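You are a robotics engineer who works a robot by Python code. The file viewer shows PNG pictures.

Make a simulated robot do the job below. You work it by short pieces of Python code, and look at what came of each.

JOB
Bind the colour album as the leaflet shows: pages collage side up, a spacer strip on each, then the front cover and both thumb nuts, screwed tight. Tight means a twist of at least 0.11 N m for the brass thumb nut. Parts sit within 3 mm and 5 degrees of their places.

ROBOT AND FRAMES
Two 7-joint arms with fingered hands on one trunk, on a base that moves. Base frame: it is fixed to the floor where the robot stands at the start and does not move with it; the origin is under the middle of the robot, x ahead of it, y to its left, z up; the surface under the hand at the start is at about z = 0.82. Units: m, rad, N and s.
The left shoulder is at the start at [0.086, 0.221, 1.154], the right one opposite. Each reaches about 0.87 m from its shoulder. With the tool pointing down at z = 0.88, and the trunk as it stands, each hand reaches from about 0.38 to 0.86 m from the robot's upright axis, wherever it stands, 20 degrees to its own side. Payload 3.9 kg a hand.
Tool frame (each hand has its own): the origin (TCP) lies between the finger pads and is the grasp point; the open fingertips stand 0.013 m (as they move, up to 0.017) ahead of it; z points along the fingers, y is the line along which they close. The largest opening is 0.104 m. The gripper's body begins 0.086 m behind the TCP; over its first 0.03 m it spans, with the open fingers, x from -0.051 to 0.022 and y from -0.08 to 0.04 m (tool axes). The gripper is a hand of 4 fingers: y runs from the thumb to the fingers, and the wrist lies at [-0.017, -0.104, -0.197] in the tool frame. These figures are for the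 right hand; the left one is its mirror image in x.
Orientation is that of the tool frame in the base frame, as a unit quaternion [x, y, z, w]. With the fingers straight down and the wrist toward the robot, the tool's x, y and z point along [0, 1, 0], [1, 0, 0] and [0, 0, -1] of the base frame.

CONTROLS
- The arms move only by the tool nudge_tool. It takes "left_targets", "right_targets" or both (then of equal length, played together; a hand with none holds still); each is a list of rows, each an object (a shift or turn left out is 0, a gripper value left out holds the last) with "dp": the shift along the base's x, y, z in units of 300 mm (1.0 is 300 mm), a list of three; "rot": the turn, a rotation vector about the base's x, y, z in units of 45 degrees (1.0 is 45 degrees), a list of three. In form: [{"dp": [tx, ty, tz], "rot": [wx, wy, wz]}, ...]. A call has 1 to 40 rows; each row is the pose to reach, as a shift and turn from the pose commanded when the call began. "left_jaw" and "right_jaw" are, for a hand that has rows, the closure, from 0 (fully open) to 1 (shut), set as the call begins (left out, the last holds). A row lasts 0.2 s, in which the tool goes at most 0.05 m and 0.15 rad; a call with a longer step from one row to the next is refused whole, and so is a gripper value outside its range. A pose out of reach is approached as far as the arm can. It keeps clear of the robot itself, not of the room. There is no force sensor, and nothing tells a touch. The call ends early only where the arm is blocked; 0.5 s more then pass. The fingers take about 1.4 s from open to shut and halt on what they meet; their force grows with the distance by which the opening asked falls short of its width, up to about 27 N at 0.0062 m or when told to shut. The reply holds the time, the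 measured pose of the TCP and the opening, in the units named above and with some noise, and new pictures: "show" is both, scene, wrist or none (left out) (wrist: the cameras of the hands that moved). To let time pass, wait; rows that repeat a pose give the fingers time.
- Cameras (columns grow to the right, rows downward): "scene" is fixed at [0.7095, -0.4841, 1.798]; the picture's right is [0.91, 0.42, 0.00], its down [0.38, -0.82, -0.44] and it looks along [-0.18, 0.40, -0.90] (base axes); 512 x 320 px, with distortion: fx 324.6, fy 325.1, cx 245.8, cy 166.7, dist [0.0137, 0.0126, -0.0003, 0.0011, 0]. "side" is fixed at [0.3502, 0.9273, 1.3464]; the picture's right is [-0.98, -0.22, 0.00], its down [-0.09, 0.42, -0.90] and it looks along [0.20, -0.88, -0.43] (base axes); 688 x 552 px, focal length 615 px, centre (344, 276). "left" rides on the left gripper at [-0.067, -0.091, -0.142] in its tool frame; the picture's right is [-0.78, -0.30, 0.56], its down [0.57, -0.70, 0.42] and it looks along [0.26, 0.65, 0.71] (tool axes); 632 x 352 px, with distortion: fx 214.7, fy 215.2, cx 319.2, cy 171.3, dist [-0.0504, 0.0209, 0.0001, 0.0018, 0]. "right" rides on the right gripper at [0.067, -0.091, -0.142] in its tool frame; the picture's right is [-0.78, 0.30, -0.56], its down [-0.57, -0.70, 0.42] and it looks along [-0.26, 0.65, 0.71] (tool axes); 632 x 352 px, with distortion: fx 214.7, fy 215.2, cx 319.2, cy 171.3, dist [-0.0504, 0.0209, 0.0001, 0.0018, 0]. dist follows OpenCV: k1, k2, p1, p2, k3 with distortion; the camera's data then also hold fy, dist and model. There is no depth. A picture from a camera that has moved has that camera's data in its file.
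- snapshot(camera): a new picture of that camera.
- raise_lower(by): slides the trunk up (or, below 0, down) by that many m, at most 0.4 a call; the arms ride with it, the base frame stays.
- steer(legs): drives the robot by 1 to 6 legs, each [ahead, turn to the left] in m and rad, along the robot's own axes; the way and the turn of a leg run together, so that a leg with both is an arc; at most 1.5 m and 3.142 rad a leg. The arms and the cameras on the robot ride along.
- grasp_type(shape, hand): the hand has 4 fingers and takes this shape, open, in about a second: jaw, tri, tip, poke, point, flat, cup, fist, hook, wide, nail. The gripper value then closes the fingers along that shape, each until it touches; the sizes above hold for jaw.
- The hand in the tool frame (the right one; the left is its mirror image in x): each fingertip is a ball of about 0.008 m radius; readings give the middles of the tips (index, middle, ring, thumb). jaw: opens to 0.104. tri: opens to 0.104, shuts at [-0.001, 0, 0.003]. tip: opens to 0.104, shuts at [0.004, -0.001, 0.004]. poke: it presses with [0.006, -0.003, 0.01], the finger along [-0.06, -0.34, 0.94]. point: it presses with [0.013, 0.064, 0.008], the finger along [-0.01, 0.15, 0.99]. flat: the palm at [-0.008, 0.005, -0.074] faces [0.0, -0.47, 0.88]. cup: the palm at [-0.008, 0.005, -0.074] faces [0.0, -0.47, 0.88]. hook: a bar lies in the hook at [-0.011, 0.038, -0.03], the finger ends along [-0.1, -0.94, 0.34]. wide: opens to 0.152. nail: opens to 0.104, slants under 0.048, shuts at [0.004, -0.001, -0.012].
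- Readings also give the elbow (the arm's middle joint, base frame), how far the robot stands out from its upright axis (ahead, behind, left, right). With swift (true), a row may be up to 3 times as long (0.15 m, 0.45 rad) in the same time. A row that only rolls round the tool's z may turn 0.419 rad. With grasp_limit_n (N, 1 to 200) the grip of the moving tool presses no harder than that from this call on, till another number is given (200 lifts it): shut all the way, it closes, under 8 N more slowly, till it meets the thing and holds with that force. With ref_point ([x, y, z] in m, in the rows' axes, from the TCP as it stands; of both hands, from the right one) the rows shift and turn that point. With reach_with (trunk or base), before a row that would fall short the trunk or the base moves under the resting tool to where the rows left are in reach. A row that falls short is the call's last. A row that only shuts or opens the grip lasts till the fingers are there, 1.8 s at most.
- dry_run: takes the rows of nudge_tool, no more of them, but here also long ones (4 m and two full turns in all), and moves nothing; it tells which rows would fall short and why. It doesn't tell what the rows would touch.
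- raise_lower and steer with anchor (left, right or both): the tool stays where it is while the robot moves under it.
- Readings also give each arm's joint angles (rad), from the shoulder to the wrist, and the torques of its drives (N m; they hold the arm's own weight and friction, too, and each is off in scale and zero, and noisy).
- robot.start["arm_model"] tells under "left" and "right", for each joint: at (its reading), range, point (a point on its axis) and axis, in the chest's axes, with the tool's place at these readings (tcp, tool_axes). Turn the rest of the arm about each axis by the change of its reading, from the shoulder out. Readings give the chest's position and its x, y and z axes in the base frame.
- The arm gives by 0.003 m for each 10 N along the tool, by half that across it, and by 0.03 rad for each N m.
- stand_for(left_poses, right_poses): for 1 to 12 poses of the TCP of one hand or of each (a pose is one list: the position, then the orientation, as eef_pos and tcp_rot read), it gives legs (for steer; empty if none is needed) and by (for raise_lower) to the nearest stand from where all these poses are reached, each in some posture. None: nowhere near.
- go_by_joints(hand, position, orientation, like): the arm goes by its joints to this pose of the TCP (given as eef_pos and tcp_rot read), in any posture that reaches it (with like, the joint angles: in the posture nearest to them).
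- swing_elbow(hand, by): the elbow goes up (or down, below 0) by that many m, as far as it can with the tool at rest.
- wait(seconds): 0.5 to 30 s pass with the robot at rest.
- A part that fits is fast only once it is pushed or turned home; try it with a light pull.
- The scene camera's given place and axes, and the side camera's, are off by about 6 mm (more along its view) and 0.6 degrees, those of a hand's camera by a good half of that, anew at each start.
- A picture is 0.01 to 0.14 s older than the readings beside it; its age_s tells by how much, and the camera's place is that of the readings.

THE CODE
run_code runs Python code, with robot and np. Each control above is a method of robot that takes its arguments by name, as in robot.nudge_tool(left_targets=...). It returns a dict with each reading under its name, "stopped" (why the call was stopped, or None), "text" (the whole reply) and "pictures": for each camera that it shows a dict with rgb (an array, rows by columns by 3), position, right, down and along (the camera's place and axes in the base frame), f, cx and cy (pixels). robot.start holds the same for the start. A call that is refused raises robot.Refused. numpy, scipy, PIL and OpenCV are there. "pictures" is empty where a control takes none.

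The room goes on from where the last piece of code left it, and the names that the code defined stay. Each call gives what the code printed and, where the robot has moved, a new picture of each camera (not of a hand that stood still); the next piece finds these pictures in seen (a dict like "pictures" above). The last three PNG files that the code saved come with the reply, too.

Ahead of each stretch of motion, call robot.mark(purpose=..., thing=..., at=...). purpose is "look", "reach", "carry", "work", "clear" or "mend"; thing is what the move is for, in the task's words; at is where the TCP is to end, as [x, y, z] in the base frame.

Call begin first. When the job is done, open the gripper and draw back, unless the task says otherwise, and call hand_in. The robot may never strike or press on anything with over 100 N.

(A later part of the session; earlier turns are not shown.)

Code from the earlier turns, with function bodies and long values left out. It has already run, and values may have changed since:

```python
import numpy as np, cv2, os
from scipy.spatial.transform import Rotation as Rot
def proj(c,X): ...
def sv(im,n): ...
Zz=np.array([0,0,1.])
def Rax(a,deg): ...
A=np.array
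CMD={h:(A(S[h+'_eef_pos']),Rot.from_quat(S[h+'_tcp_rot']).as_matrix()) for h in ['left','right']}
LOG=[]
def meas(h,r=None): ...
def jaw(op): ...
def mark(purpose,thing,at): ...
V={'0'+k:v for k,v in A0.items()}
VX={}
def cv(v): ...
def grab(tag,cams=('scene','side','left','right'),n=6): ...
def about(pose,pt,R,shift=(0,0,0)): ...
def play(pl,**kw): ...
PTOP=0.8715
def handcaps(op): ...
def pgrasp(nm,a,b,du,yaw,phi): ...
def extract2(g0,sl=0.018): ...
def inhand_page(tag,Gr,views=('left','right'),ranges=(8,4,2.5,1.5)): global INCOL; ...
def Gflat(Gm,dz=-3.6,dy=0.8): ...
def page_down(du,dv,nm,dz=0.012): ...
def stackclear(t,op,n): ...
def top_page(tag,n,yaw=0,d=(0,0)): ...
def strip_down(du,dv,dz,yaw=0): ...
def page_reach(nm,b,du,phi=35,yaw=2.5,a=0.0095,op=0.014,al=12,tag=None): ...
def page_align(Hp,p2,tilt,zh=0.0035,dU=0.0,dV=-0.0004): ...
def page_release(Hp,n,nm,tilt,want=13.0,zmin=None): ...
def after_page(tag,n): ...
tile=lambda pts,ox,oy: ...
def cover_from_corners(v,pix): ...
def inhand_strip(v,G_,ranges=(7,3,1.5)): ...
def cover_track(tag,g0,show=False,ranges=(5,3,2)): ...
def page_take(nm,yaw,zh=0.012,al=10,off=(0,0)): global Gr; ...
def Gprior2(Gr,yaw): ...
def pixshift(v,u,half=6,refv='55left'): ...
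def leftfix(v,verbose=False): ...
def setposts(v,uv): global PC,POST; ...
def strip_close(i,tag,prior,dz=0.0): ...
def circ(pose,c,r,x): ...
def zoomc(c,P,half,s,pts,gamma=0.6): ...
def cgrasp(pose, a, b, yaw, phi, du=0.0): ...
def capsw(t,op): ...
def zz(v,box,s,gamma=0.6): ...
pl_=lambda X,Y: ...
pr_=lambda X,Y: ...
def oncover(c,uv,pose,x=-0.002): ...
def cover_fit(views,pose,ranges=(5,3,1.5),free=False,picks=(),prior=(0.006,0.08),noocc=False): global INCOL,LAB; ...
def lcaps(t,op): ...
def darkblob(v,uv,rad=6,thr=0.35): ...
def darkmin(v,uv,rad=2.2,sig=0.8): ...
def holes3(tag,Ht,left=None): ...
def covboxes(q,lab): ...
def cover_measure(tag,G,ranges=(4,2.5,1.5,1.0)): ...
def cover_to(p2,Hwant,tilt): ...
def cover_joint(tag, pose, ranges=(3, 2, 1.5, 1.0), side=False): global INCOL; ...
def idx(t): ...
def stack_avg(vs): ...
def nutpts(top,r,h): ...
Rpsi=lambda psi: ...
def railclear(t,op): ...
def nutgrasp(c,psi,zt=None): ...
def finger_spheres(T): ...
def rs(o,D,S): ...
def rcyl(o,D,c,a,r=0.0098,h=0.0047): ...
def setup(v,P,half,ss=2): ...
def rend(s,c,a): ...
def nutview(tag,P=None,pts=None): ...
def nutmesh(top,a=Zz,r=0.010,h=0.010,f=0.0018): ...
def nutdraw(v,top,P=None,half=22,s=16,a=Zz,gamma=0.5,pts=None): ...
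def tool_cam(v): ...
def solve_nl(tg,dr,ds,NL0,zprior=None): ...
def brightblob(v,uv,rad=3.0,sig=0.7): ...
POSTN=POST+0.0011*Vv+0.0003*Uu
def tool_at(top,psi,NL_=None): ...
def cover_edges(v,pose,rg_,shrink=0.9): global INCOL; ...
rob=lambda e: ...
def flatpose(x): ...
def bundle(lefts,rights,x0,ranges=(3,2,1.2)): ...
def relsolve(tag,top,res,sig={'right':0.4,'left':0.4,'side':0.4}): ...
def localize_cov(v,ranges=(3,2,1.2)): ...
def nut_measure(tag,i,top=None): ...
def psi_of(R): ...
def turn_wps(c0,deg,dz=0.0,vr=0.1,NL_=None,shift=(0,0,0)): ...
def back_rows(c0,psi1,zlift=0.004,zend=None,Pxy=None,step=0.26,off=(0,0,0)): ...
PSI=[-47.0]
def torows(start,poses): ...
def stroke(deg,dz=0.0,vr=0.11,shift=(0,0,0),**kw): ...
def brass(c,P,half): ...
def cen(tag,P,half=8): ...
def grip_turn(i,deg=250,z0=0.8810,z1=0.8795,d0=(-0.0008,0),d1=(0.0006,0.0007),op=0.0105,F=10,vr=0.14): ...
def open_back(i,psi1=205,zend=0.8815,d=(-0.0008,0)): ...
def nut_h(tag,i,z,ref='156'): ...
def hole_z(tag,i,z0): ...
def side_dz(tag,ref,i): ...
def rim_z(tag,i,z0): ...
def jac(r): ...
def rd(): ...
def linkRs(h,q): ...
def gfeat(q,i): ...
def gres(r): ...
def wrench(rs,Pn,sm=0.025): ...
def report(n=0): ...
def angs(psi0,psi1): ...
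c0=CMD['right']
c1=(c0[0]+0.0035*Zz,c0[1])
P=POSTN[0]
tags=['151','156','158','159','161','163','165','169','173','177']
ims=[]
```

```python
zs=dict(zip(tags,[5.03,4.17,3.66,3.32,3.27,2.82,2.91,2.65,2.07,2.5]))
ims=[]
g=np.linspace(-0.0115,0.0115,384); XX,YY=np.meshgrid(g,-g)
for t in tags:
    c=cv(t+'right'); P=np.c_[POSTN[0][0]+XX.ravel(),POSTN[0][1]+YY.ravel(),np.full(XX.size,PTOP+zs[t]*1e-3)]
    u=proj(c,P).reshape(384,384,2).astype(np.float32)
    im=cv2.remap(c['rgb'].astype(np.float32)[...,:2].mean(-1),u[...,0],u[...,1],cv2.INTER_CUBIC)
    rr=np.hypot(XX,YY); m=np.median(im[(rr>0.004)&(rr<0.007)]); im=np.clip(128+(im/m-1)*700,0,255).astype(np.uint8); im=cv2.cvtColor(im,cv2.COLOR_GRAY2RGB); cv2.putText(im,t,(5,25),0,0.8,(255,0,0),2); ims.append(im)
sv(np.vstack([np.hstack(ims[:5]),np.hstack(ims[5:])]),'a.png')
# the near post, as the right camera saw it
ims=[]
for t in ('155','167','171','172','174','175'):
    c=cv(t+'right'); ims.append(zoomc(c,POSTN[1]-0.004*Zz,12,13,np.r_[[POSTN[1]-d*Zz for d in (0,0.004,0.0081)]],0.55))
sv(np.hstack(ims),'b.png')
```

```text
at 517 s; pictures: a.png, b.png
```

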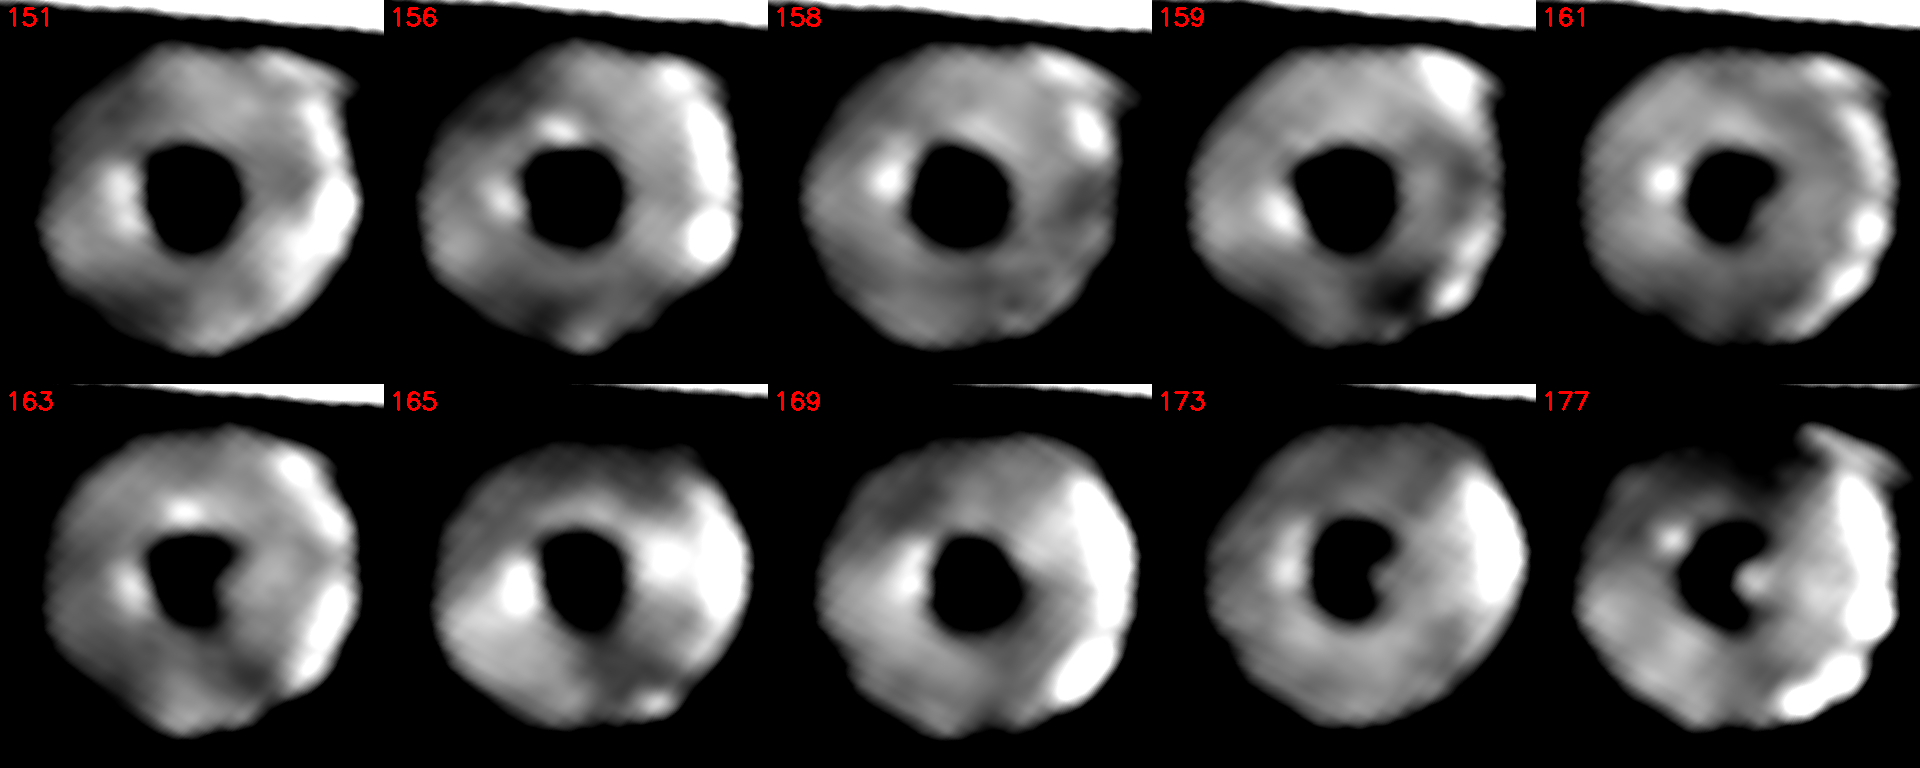

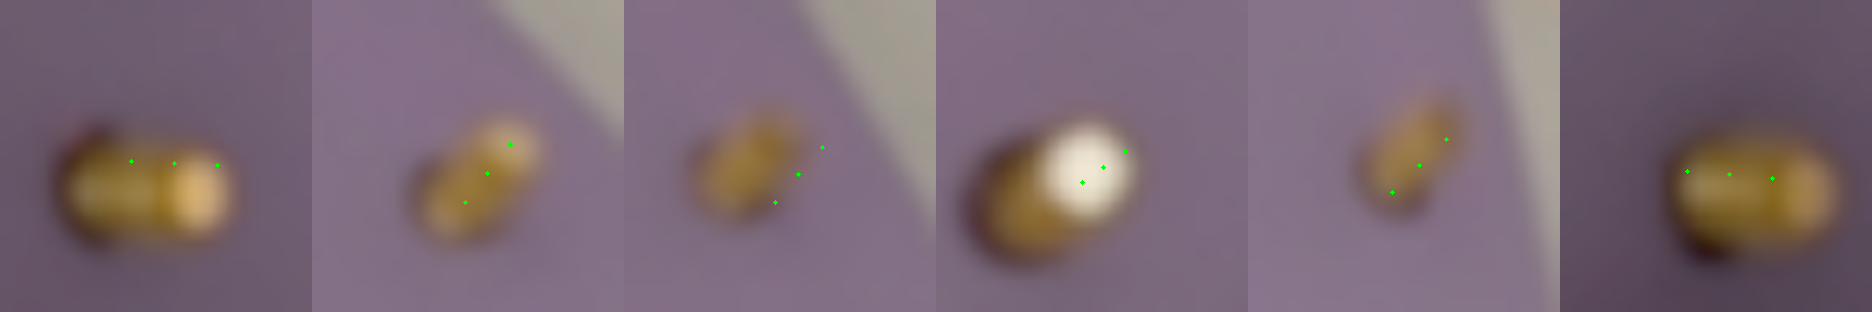

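```python
mark('work','brass thumb nut',CMD['right'][0])
r=robot.swing_elbow(hand='right',by=-0.06); LAST=r; LOG.append(r); print(r['stopped'],r['right_elbow'],r['right_joint angles'],r['right_eef_pos'],r['right_tcp_rot'])
print(CMD['right'][0],(Rot.from_matrix(meas('right')[1]@CMD['right'][1].T).as_rotvec()*1e3).round(1))
grab('178',('right',),8); print(localize_cov('178right')); tl=tool_cam('178right'); print('nut in tool',(tl[1].T@(POSTN[0]+0.002*Zz-tl[0])*1e3).round(1))
```

```text
None [0.3473, -0.3261, 1.1839] [1.134, 0.663, -1.354, 1.557, 1.681, -1.862, -2.487] [0.4778, -0.1321, 0.8797] [0.857, -0.516, -0.001, 0.0]
[ 0.478  -0.1318  0.88  ] [ 1.   1.7 -1.8]
(202, 0.26, [-0.7, -1.0, -1.1, -2.2, 1.6, 6.5])
nut in tool [-0.8 -0.7  6.9]
at 518 s; pictures: scene, side
```

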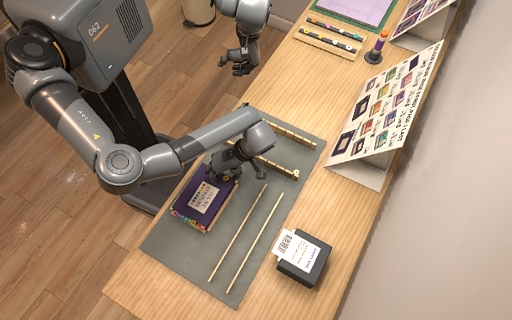

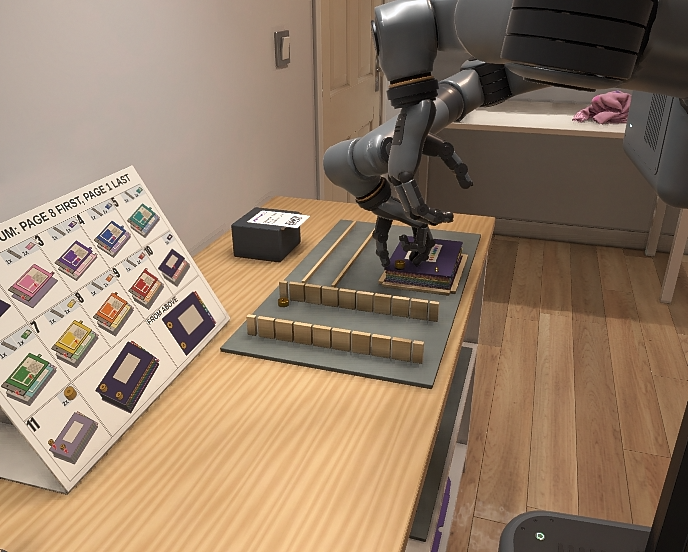

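```python
R=CMD['right'][1]; c0=(A([0.4795,-0.1311,0.8748]),R)
mark('work','brass thumb nut',c0[0])
play({'right':[c0]},rjaw=jaw(0.028),grasp_limit_n=9)
play({'right':[c0,c0,c0]},rjaw=jaw(0.002),grasp_limit_n=9)
report(0)
grab('179',('right','side'),8); sv(nutview('179'),'a.png')
```

```text
right t=518.8 p [ 0.479  -0.1305  0.8747] err mm [-0.5  0.6 -0.1] mrad [ 2. -1. -2.] open 0.0303 q [ 1.15  0.65 -1.38  1.54  1.69 -1.84 -2.5 ] chz 1.2587 
right t=520.0 p [ 0.4792 -0.1307  0.8746] err mm [-0.3  0.4 -0.2] mrad [ 1.  2. -2.] open 0.016 q [ 1.15  0.65 -1.38  1.53  1.69 -1.84 -2.5 ] chz 1.2587 
520.0 z 0.8746 op 16.0 [[8.4, 12.3, 2.4], [-11.1, 13.1, 2.7], [0.1, -10.8, 1.1]] F [-1.2 -0.3 -2.2] Mz 0.029
at 520 s; pictures: scene, right, side, a.png
```

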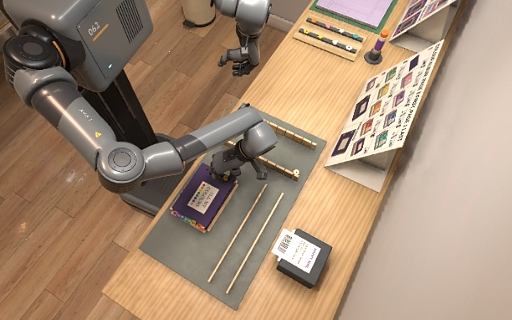

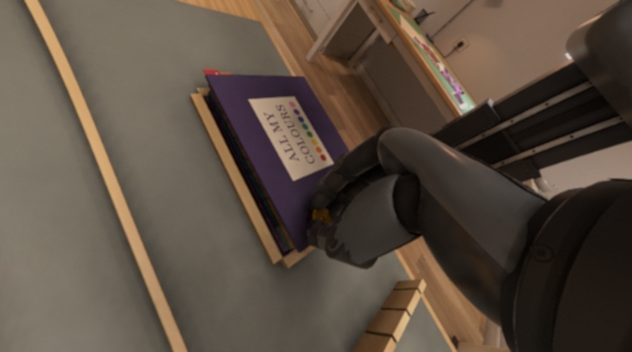

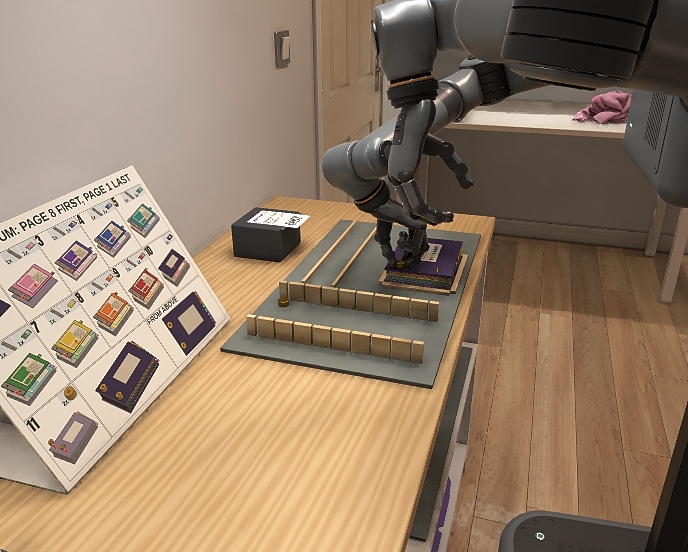

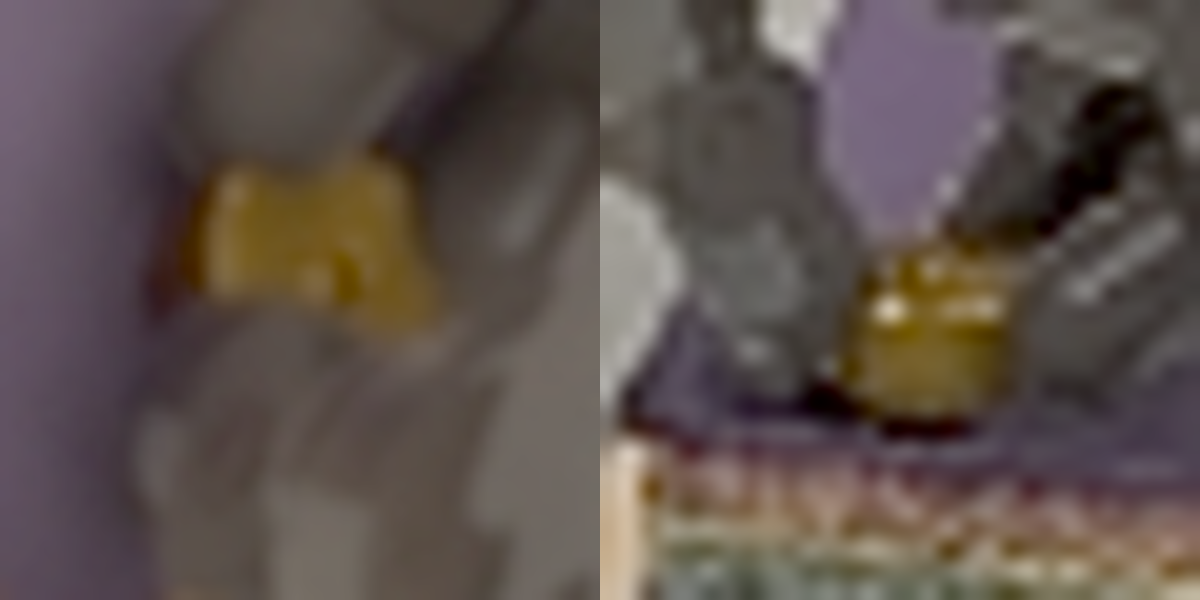

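```python
NG=A([-0.001,0.0018,0.0])
c0=CMD['right']; Pc=c0[0]+c0[1]@NG
rows=[about(c0,Pc,Rax(Zz,-7.5*k),np.zeros(3)) for k in range(1,7)]
mark('work','brass thumb nut',rows[-1][0])
play({'right':rows}); PSI[0]-=45
report(0)
grab('180',('right','side'),8); sv(nutview('180'),'a.png')
```

```text
right t=521.9 p [ 0.4793 -0.1345  0.8744] err mm [ 0.4 -2.  -0.4] mrad [ -7.   2. -10.] open 0.0119 q [ 1.1   0.8  -1.31  1.52  1.95 -1.57 -1.97] chz 1.2566 
521.9 z 0.8744 op 11.9 [[8.4, 8.9, 1.2], [-11.2, 14.2, 2.8], [1.3, -10.3, 1.2]] F [-1.1  4.9 -3.4] Mz -0.032
at 522 s; pictures: scene, right, side, a.png
```

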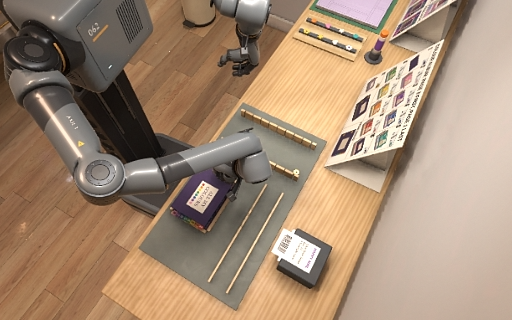

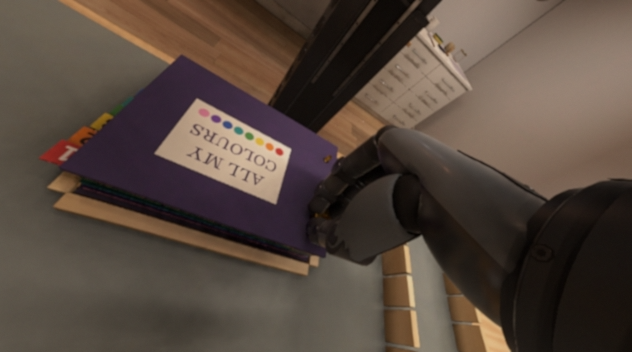

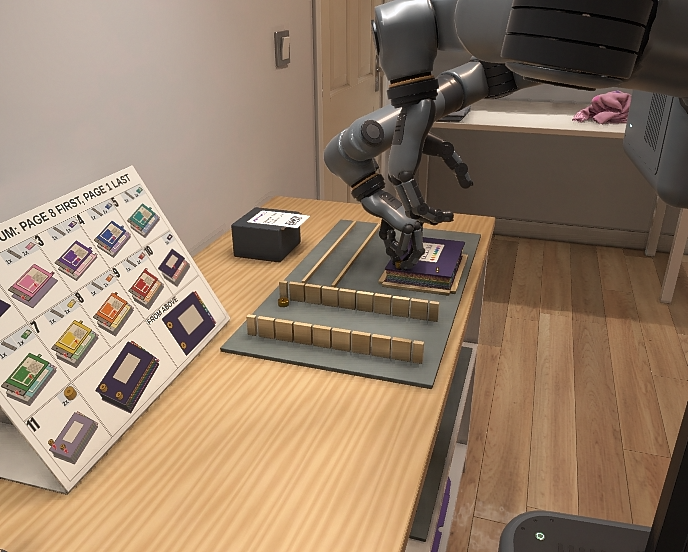

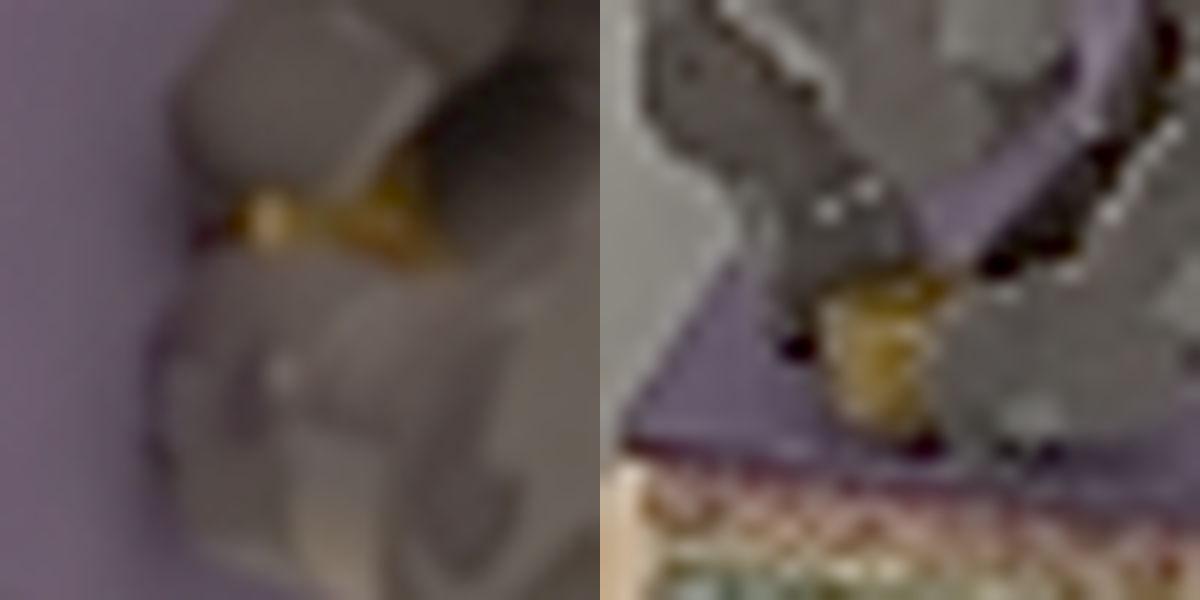

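```python
for t in ('171','172','173','170','168','160','162'):
    try: print(t,localize_cov(t+'right'))
    except Exception as e: print(t,e)
top=POSTN[0]+0.0022*Zz
ax=np.r_[[POSTN[1]-d*Zz for d in (0,0.0081)]]
sv(np.vstack([np.hstack([nutdraw(t+'right',top,half=20,s=16) for t in ('171','172','173')]),np.hstack([zoomc(cv(t+'right'),POSTN[1]-0.004*Zz,16,20,ax,0.55) for t in ('171','172','173')])]),'a.png')
```

```text
171 (273, 0.12, [3.2, 2.1, 0.2, 4.4, -1.0, -10.2])
172 (76, 0.12, [0.3, -0.5, -0.6, 3.7, -0.2, -3.4])
173 (132, 0.19, [-1.1, 2.3, -1.4, 3.0, 1.3, -4.5])
170 (209, 0.28, [-1.7, 2.6, 1.4, 3.8, -2.6, -0.5])
168 (128, 0.13, [-0.8, -0.8, 0.4, -2.7, 1.6, 5.3])
160 (110, 0.06, [-0.1, -0.5, -0.0, -2.1, 1.6, -1.4])
162 (116, 0.06, [-0.1, -0.1, -0.9, -2.7, 2.0, -1.7])
at 522 s; pictures: a.png
```

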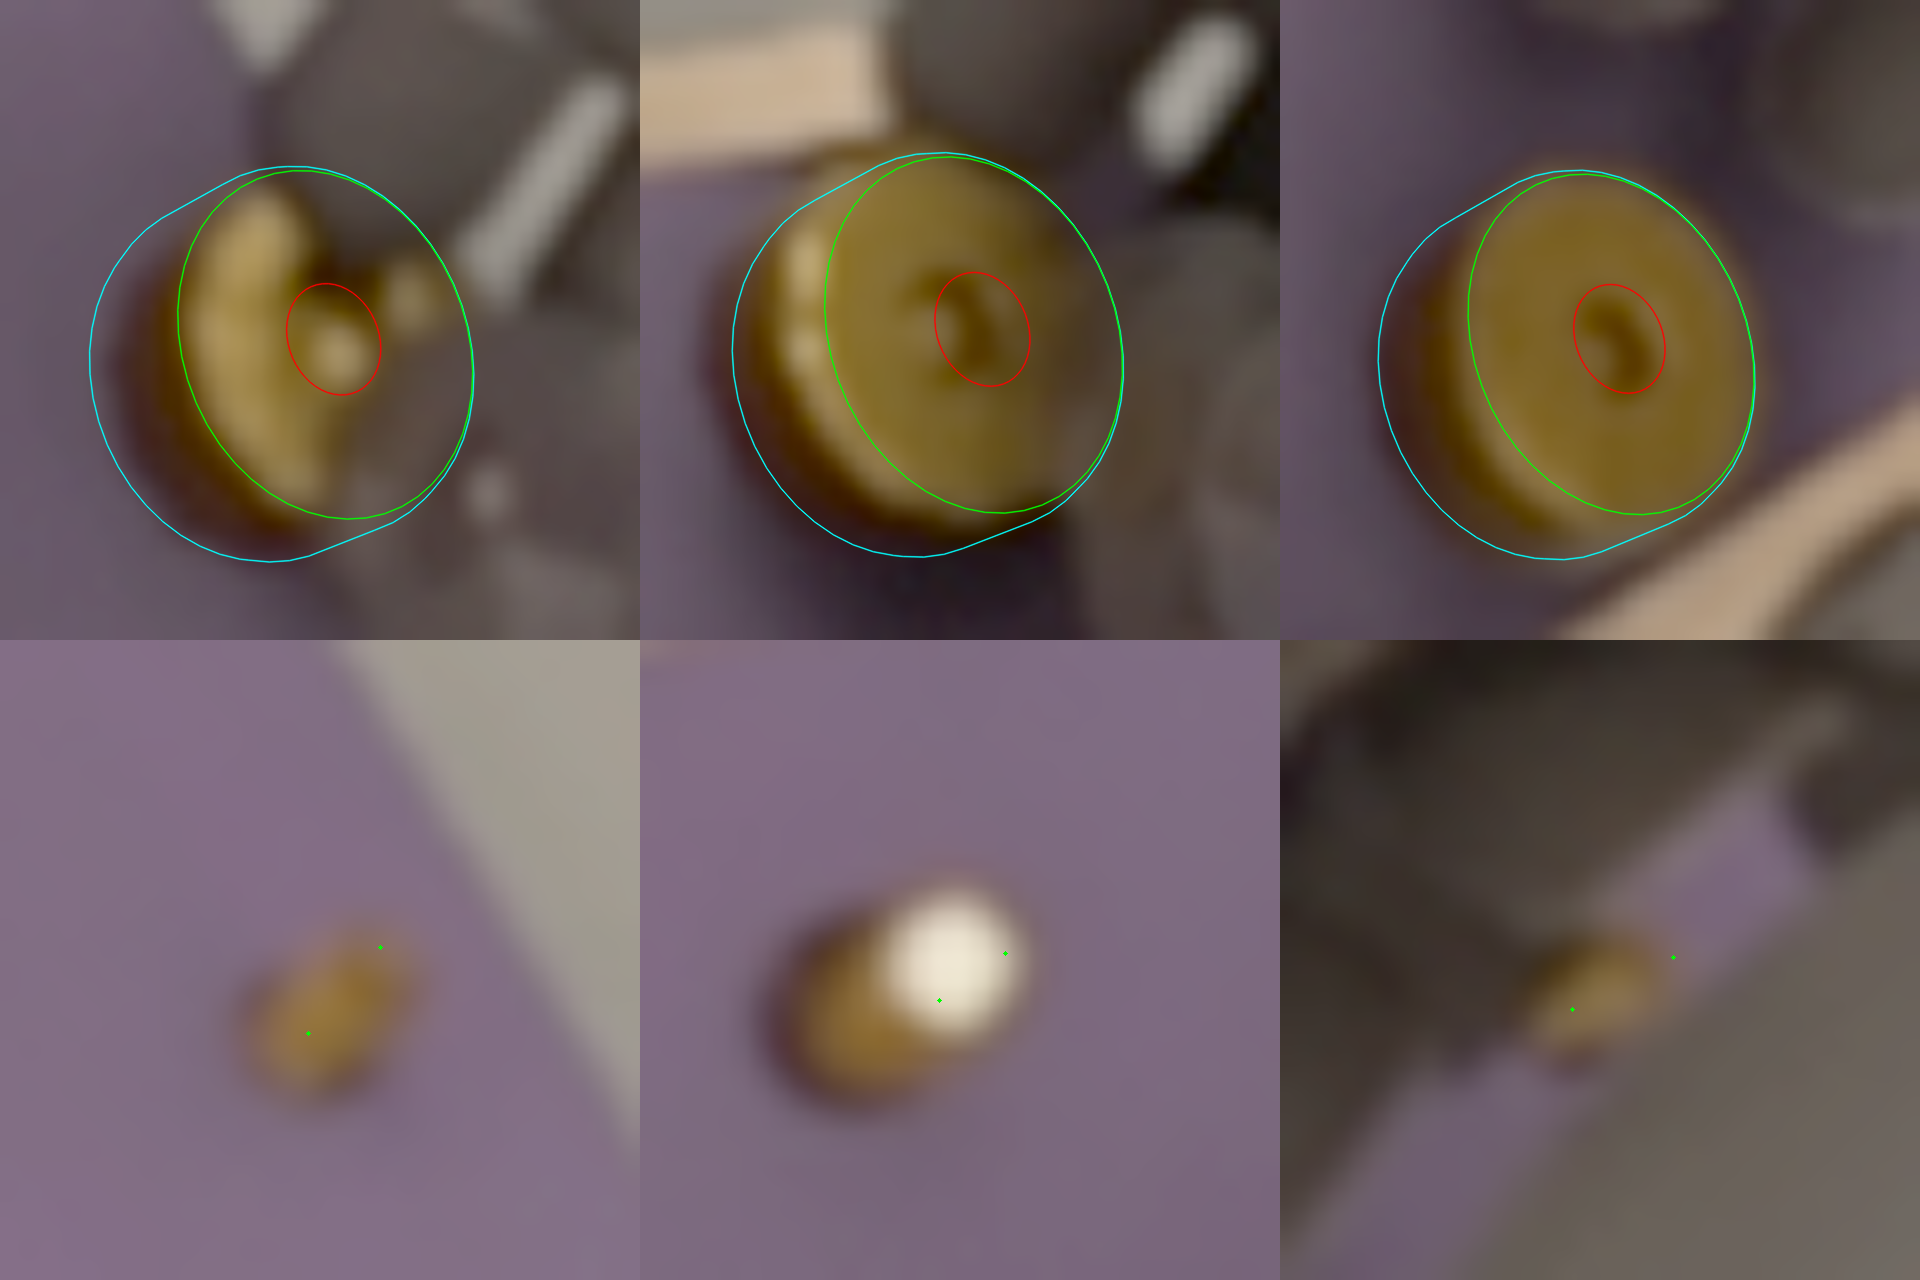

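```python
c0=CMD['right']; Pc=c0[0]+c0[1]@NG
print(Pc)
rows=[about(c0,Pc,Rax(Zz,-7.5*k),A([0.0003,0.0,0.0003])*k/10) for k in range(1,11)]
mark('work','brass thumb nut',rows[-1][0])
play({'right':rows}); PSI[0]-=75
report(0)
grab('181',('right','side'),8); sv(nutview('181'),'a.png')
```

```text
[ 0.4774 -0.1311  0.8748]
right t=525.0 p [ 0.4753 -0.1337  0.8745] err mm [-1.4 -0.9 -0.6] mrad [-0. -2. -7.] open 0.0092 q [ 0.93  1.21 -1.31  1.98  1.75 -0.71 -0.8 ] chz 1.2587 
525.0 z 0.8745 op 9.2 [[7.3, 9.2, 3.3], [-10.9, 11.5, 2.8], [-1.5, -10.1, 2.0]] F [ 0.4  1.9 -1.8] Mz -0.019
at 527 s; pictures: scene, right, side, a.png
```

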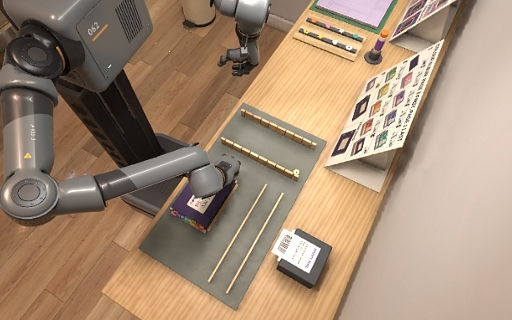

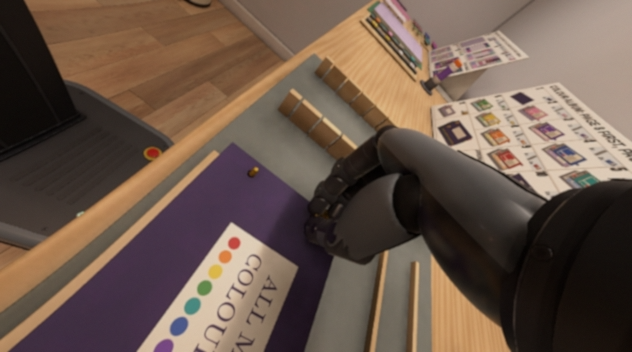

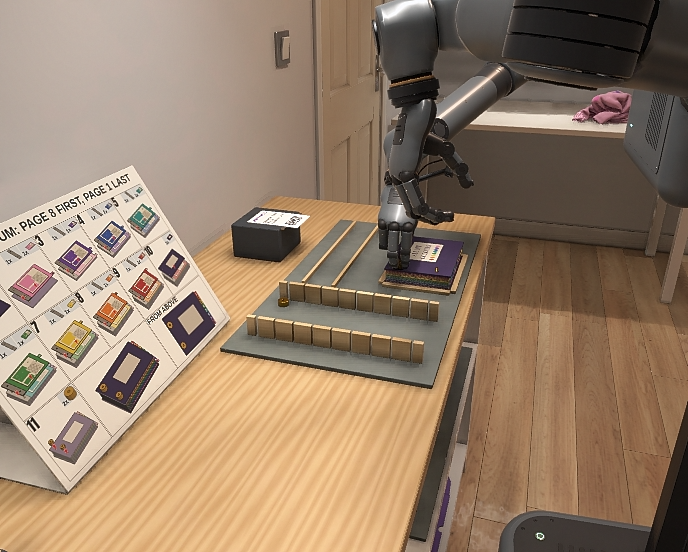

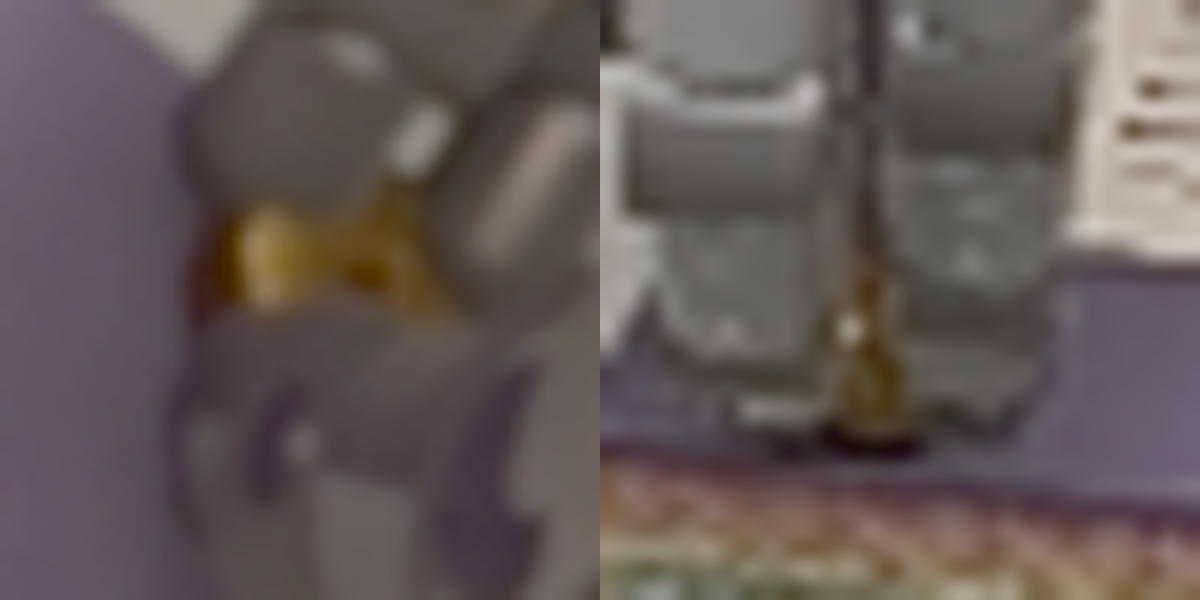

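```python
c0=CMD['right']; Pc=c0[0]+c0[1]@NG
aa=angs(PSI[0],-40)
rows=[about(c0,Pc,Rax(Zz,-a),A([0.0010,0.0004,-0.0002])*min(a/80,1)) for a in aa]
print(len(rows),robot.dry_run(right_targets=torows(CMD['right'],rows))['text'][:120])
mark('work','brass thumb nut',rows[-1][0])
play({'right':rows}); PSI[0]=-40
report(0)
grab('182',('right','side'),8); sv(nutview('182'),'a.png')
```

```text
21 every row is in reach
right fingertips at the last pose, as now bent (base frame): [[0.488, -0.129, 0.871], [0.479, -0.1
right t=531.9 p [ 0.4787 -0.1268  0.8778] err mm [0.7 1.9 2.9] mrad [ 6. -8. -8.] open 0.0069 q [ 0.42  0.65 -1.04  2.04  0.05 -1.82  1.83] chz 1.2578 
531.9 z 0.8778 op 6.9 [[7.2, 4.1, 1.3], [-11.4, 12.7, 4.4], [1.1, -7.4, 1.8]] F [-5.  -5.5 -3.5] Mz -0.09
at 532 s; pictures: scene, right, side, a.png
```

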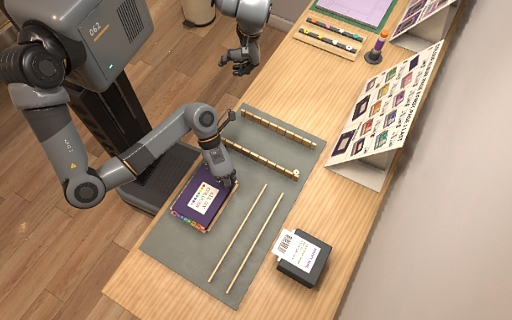

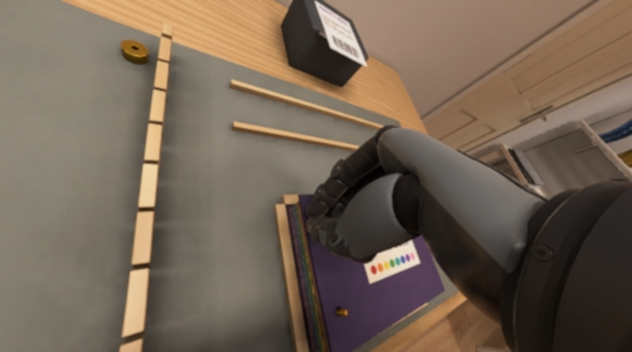

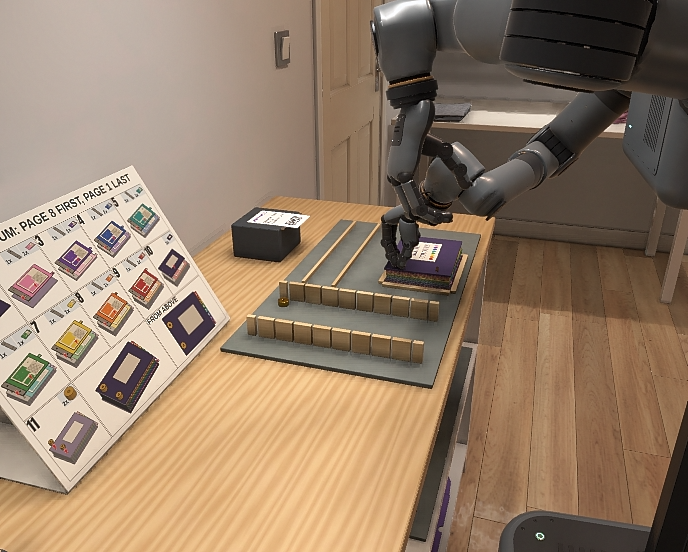

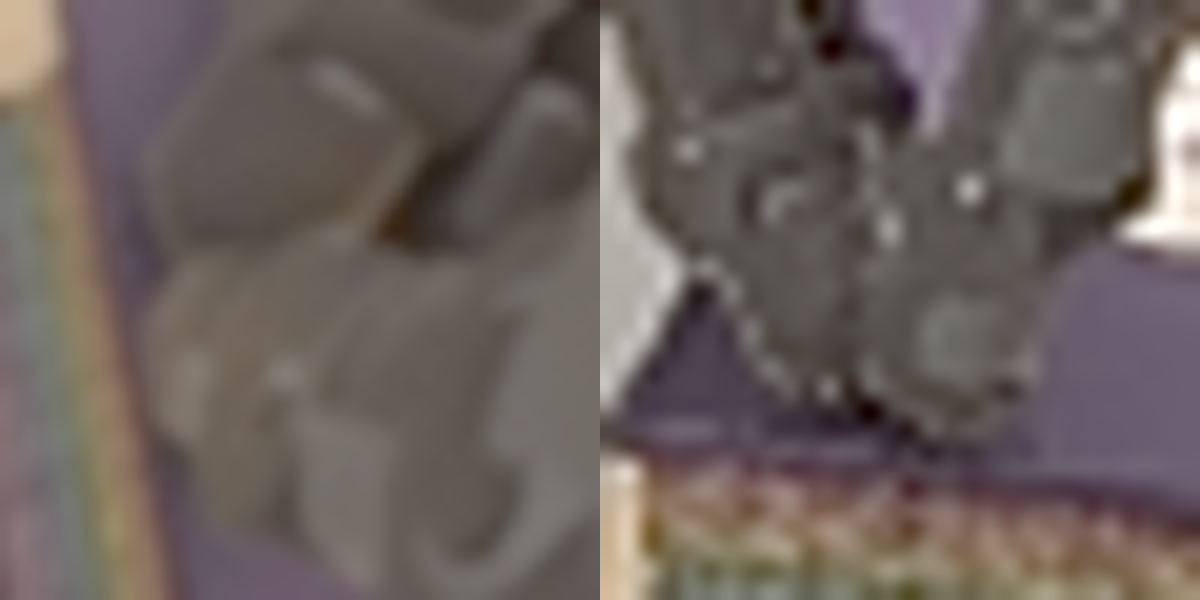

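```python
c0=CMD['right']
rows=[(c0[0]+0.003*Zz,c0[1])]+back_rows(c0,208,0.008,0.8800,POSTN[0]+A([-0.0012,0.0005,0]),step=0.24)
mark('reach','brass thumb nut',rows[-1][0])
play({'right':[c0]+rows},rjaw=jaw(0.040)); PSI[0]=208
nut_h('183',0,0.0018,'177'); print(rim_z('183',0,0.0018),side_dz('183','151',0))
def holes(tags,i=0,z=0.0025):
    ims=[]
    for t in tags:
        c=cv(t+'right'); u=proj(c,POSTN[i]+z*Zz)[0]
        M=np.float32([[1/24,0,u[0]-8],[0,1/24,u[1]-8]]); im=cv2.warpAffine(c['rgb'].astype(np.float32),M,(384,384),flags=cv2.INTER_CUBIC|cv2.WARP_INVERSE_MAP)
        im=im/np.median(im[...,0])*170; im=np.clip((im-60)*1.6,0,255).astype(np.uint8); cv2.putText(im,t,(5,25),0,0.8,(255,255,255),2); ims.append(im)
    return np.hstack(ims)
sv(holes(['163','173','177','178','183']),'b.png')
```

```text
right t=537.9 p [ 0.4793 -0.1316  0.8789] err mm [-0.6 -0.2 -1.1] mrad [-1. -2. -0.] open 0.0387 q [ 1.2   0.67 -1.43  1.55  1.73 -1.81 -2.5 ] chz 1.2576 
(107, 0.18, [0.1, 0.6, 0.1, -4.4, 0.4, 4.9])
nut in tool [0.9 1.3 5.1]
(3.54, 0.62, 1.51, 21) [0.51 1.99]
at 538 s; pictures: scene, right, side, a.png, b.png
```

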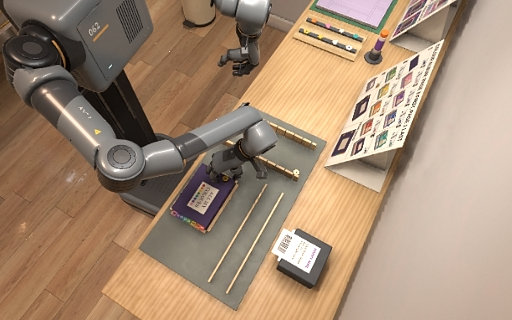

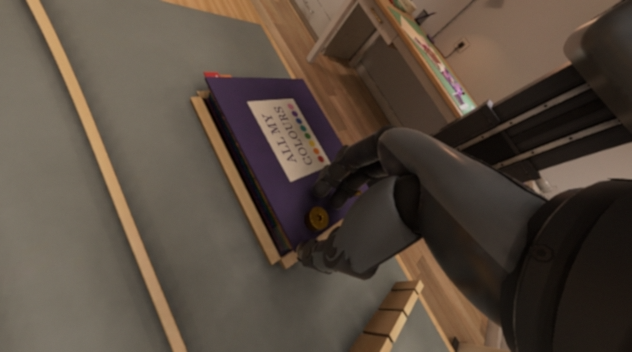

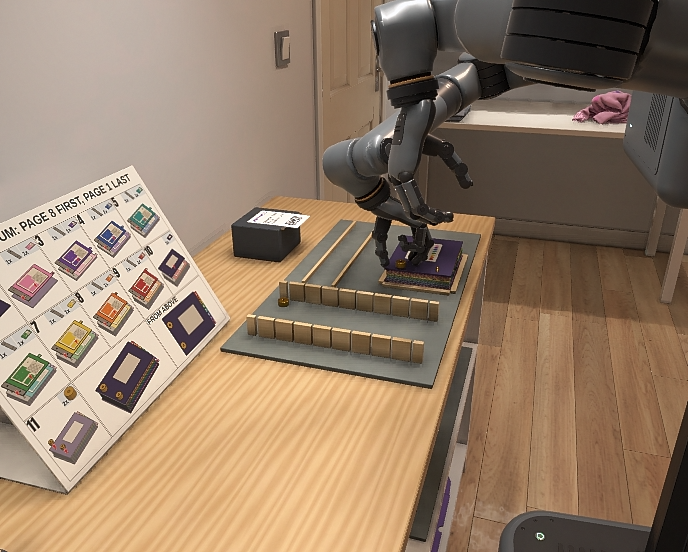

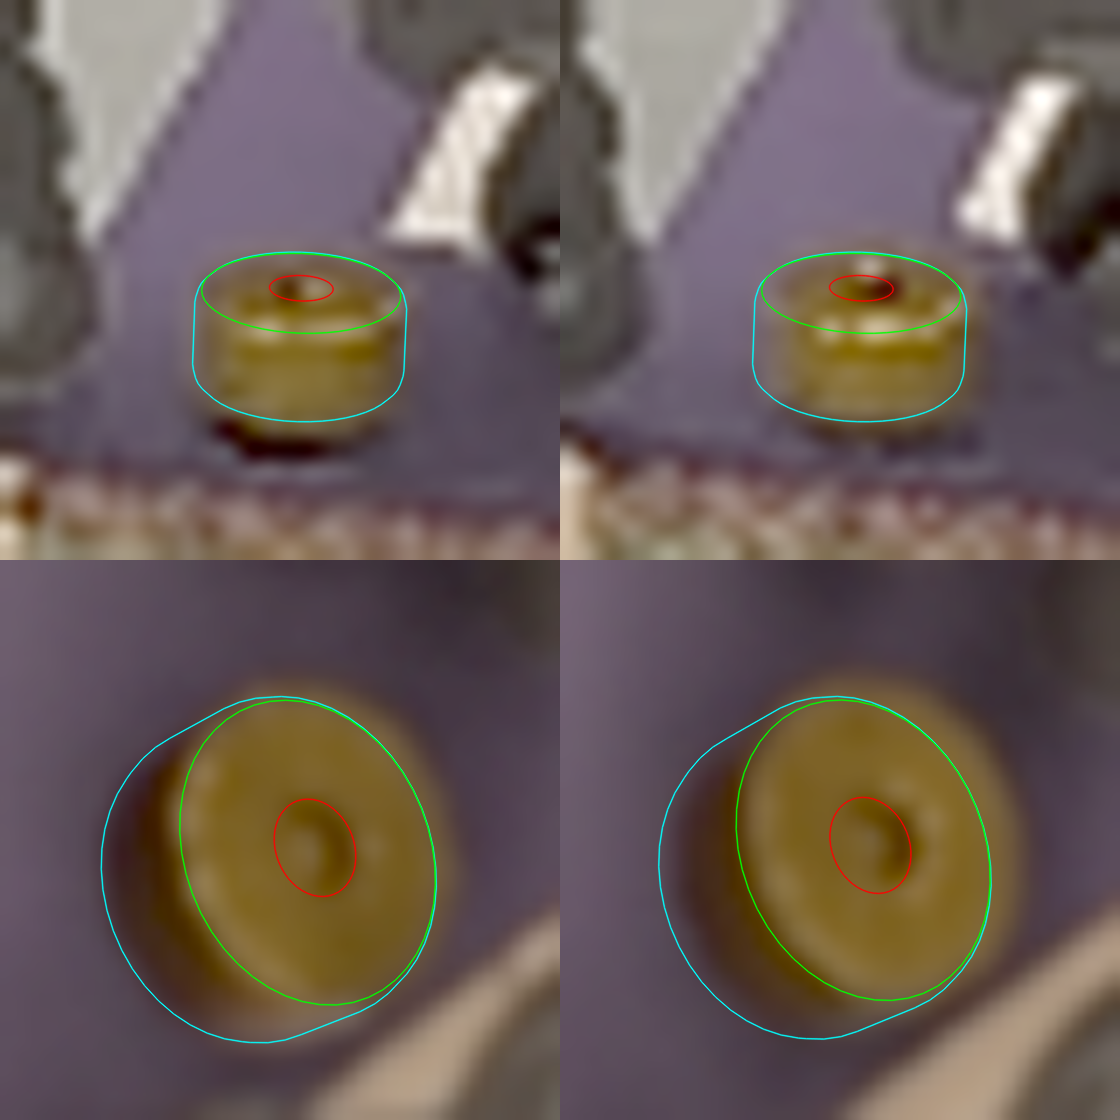

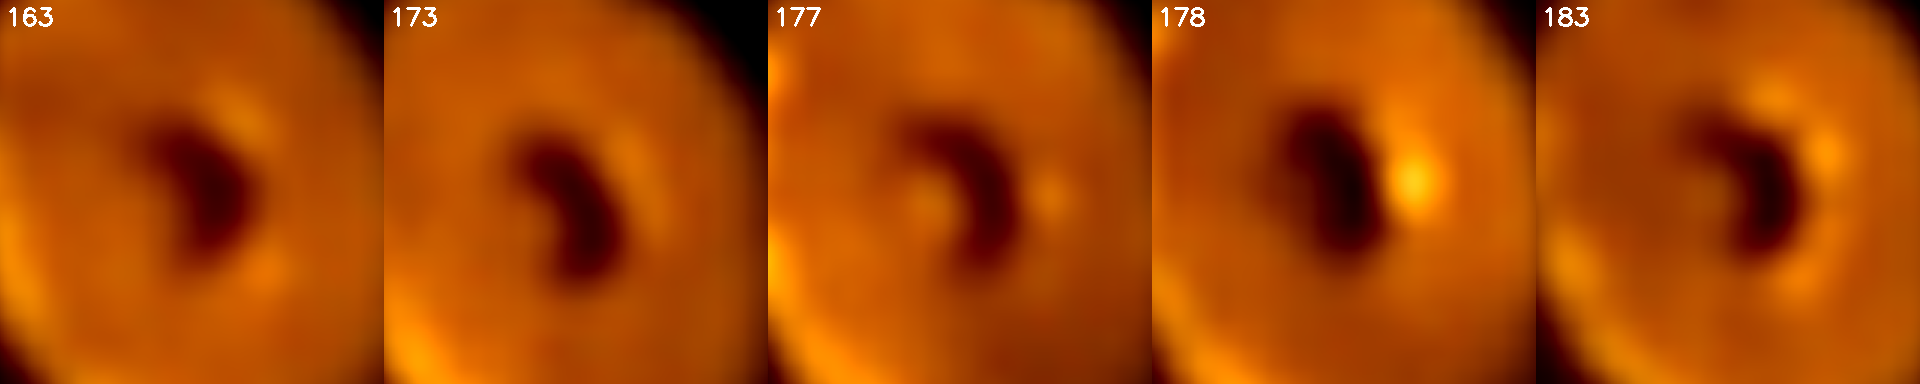

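```python
ims=[]
tg=['183','152','168','179','166','180','181','182','170','171']
for t in tg:
    c=V[t+'right']; r=c['rd']; im=c['rgb'][170:266,280:376].astype(np.float32)/255
    im=cv2.resize((np.clip(im*1.6,0,1)**0.55*255).astype(np.uint8),None,fx=4,fy=4,interpolation=cv2.INTER_CUBIC).copy()
    cc=cv(t+'right'); tl=tool_cam(t+'right') if t+'right' in VX else c['tool']
    if t+'right' not in VX: cc=cv(t+'right')
    for k in (0,1,3):
        P=tl[0]+tl[1]@A(r['right_fingertips'][k]); u=proj(cc,P)[0]; dist=np.linalg.norm(P-tl[0]-tl[1]@A([0.067,-0.091,-0.142]))
        cv2.circle(im,(int((u[0]-280+0.5)*4),int((u[1]-170+0.5)*4)),int(0.008/dist*214.7*4),(0,255,0),1)
    cv2.putText(im,'%s op %.1f'%(t,r['right_opening']*1e3),(5,25),0,0.7,(255,255,255),2); ims.append(im)
sv(np.vstack([np.hstack(ims[:5]),np.hstack(ims[5:])]),'a.png')
```

```text
at 538 s; pictures: a.png
```

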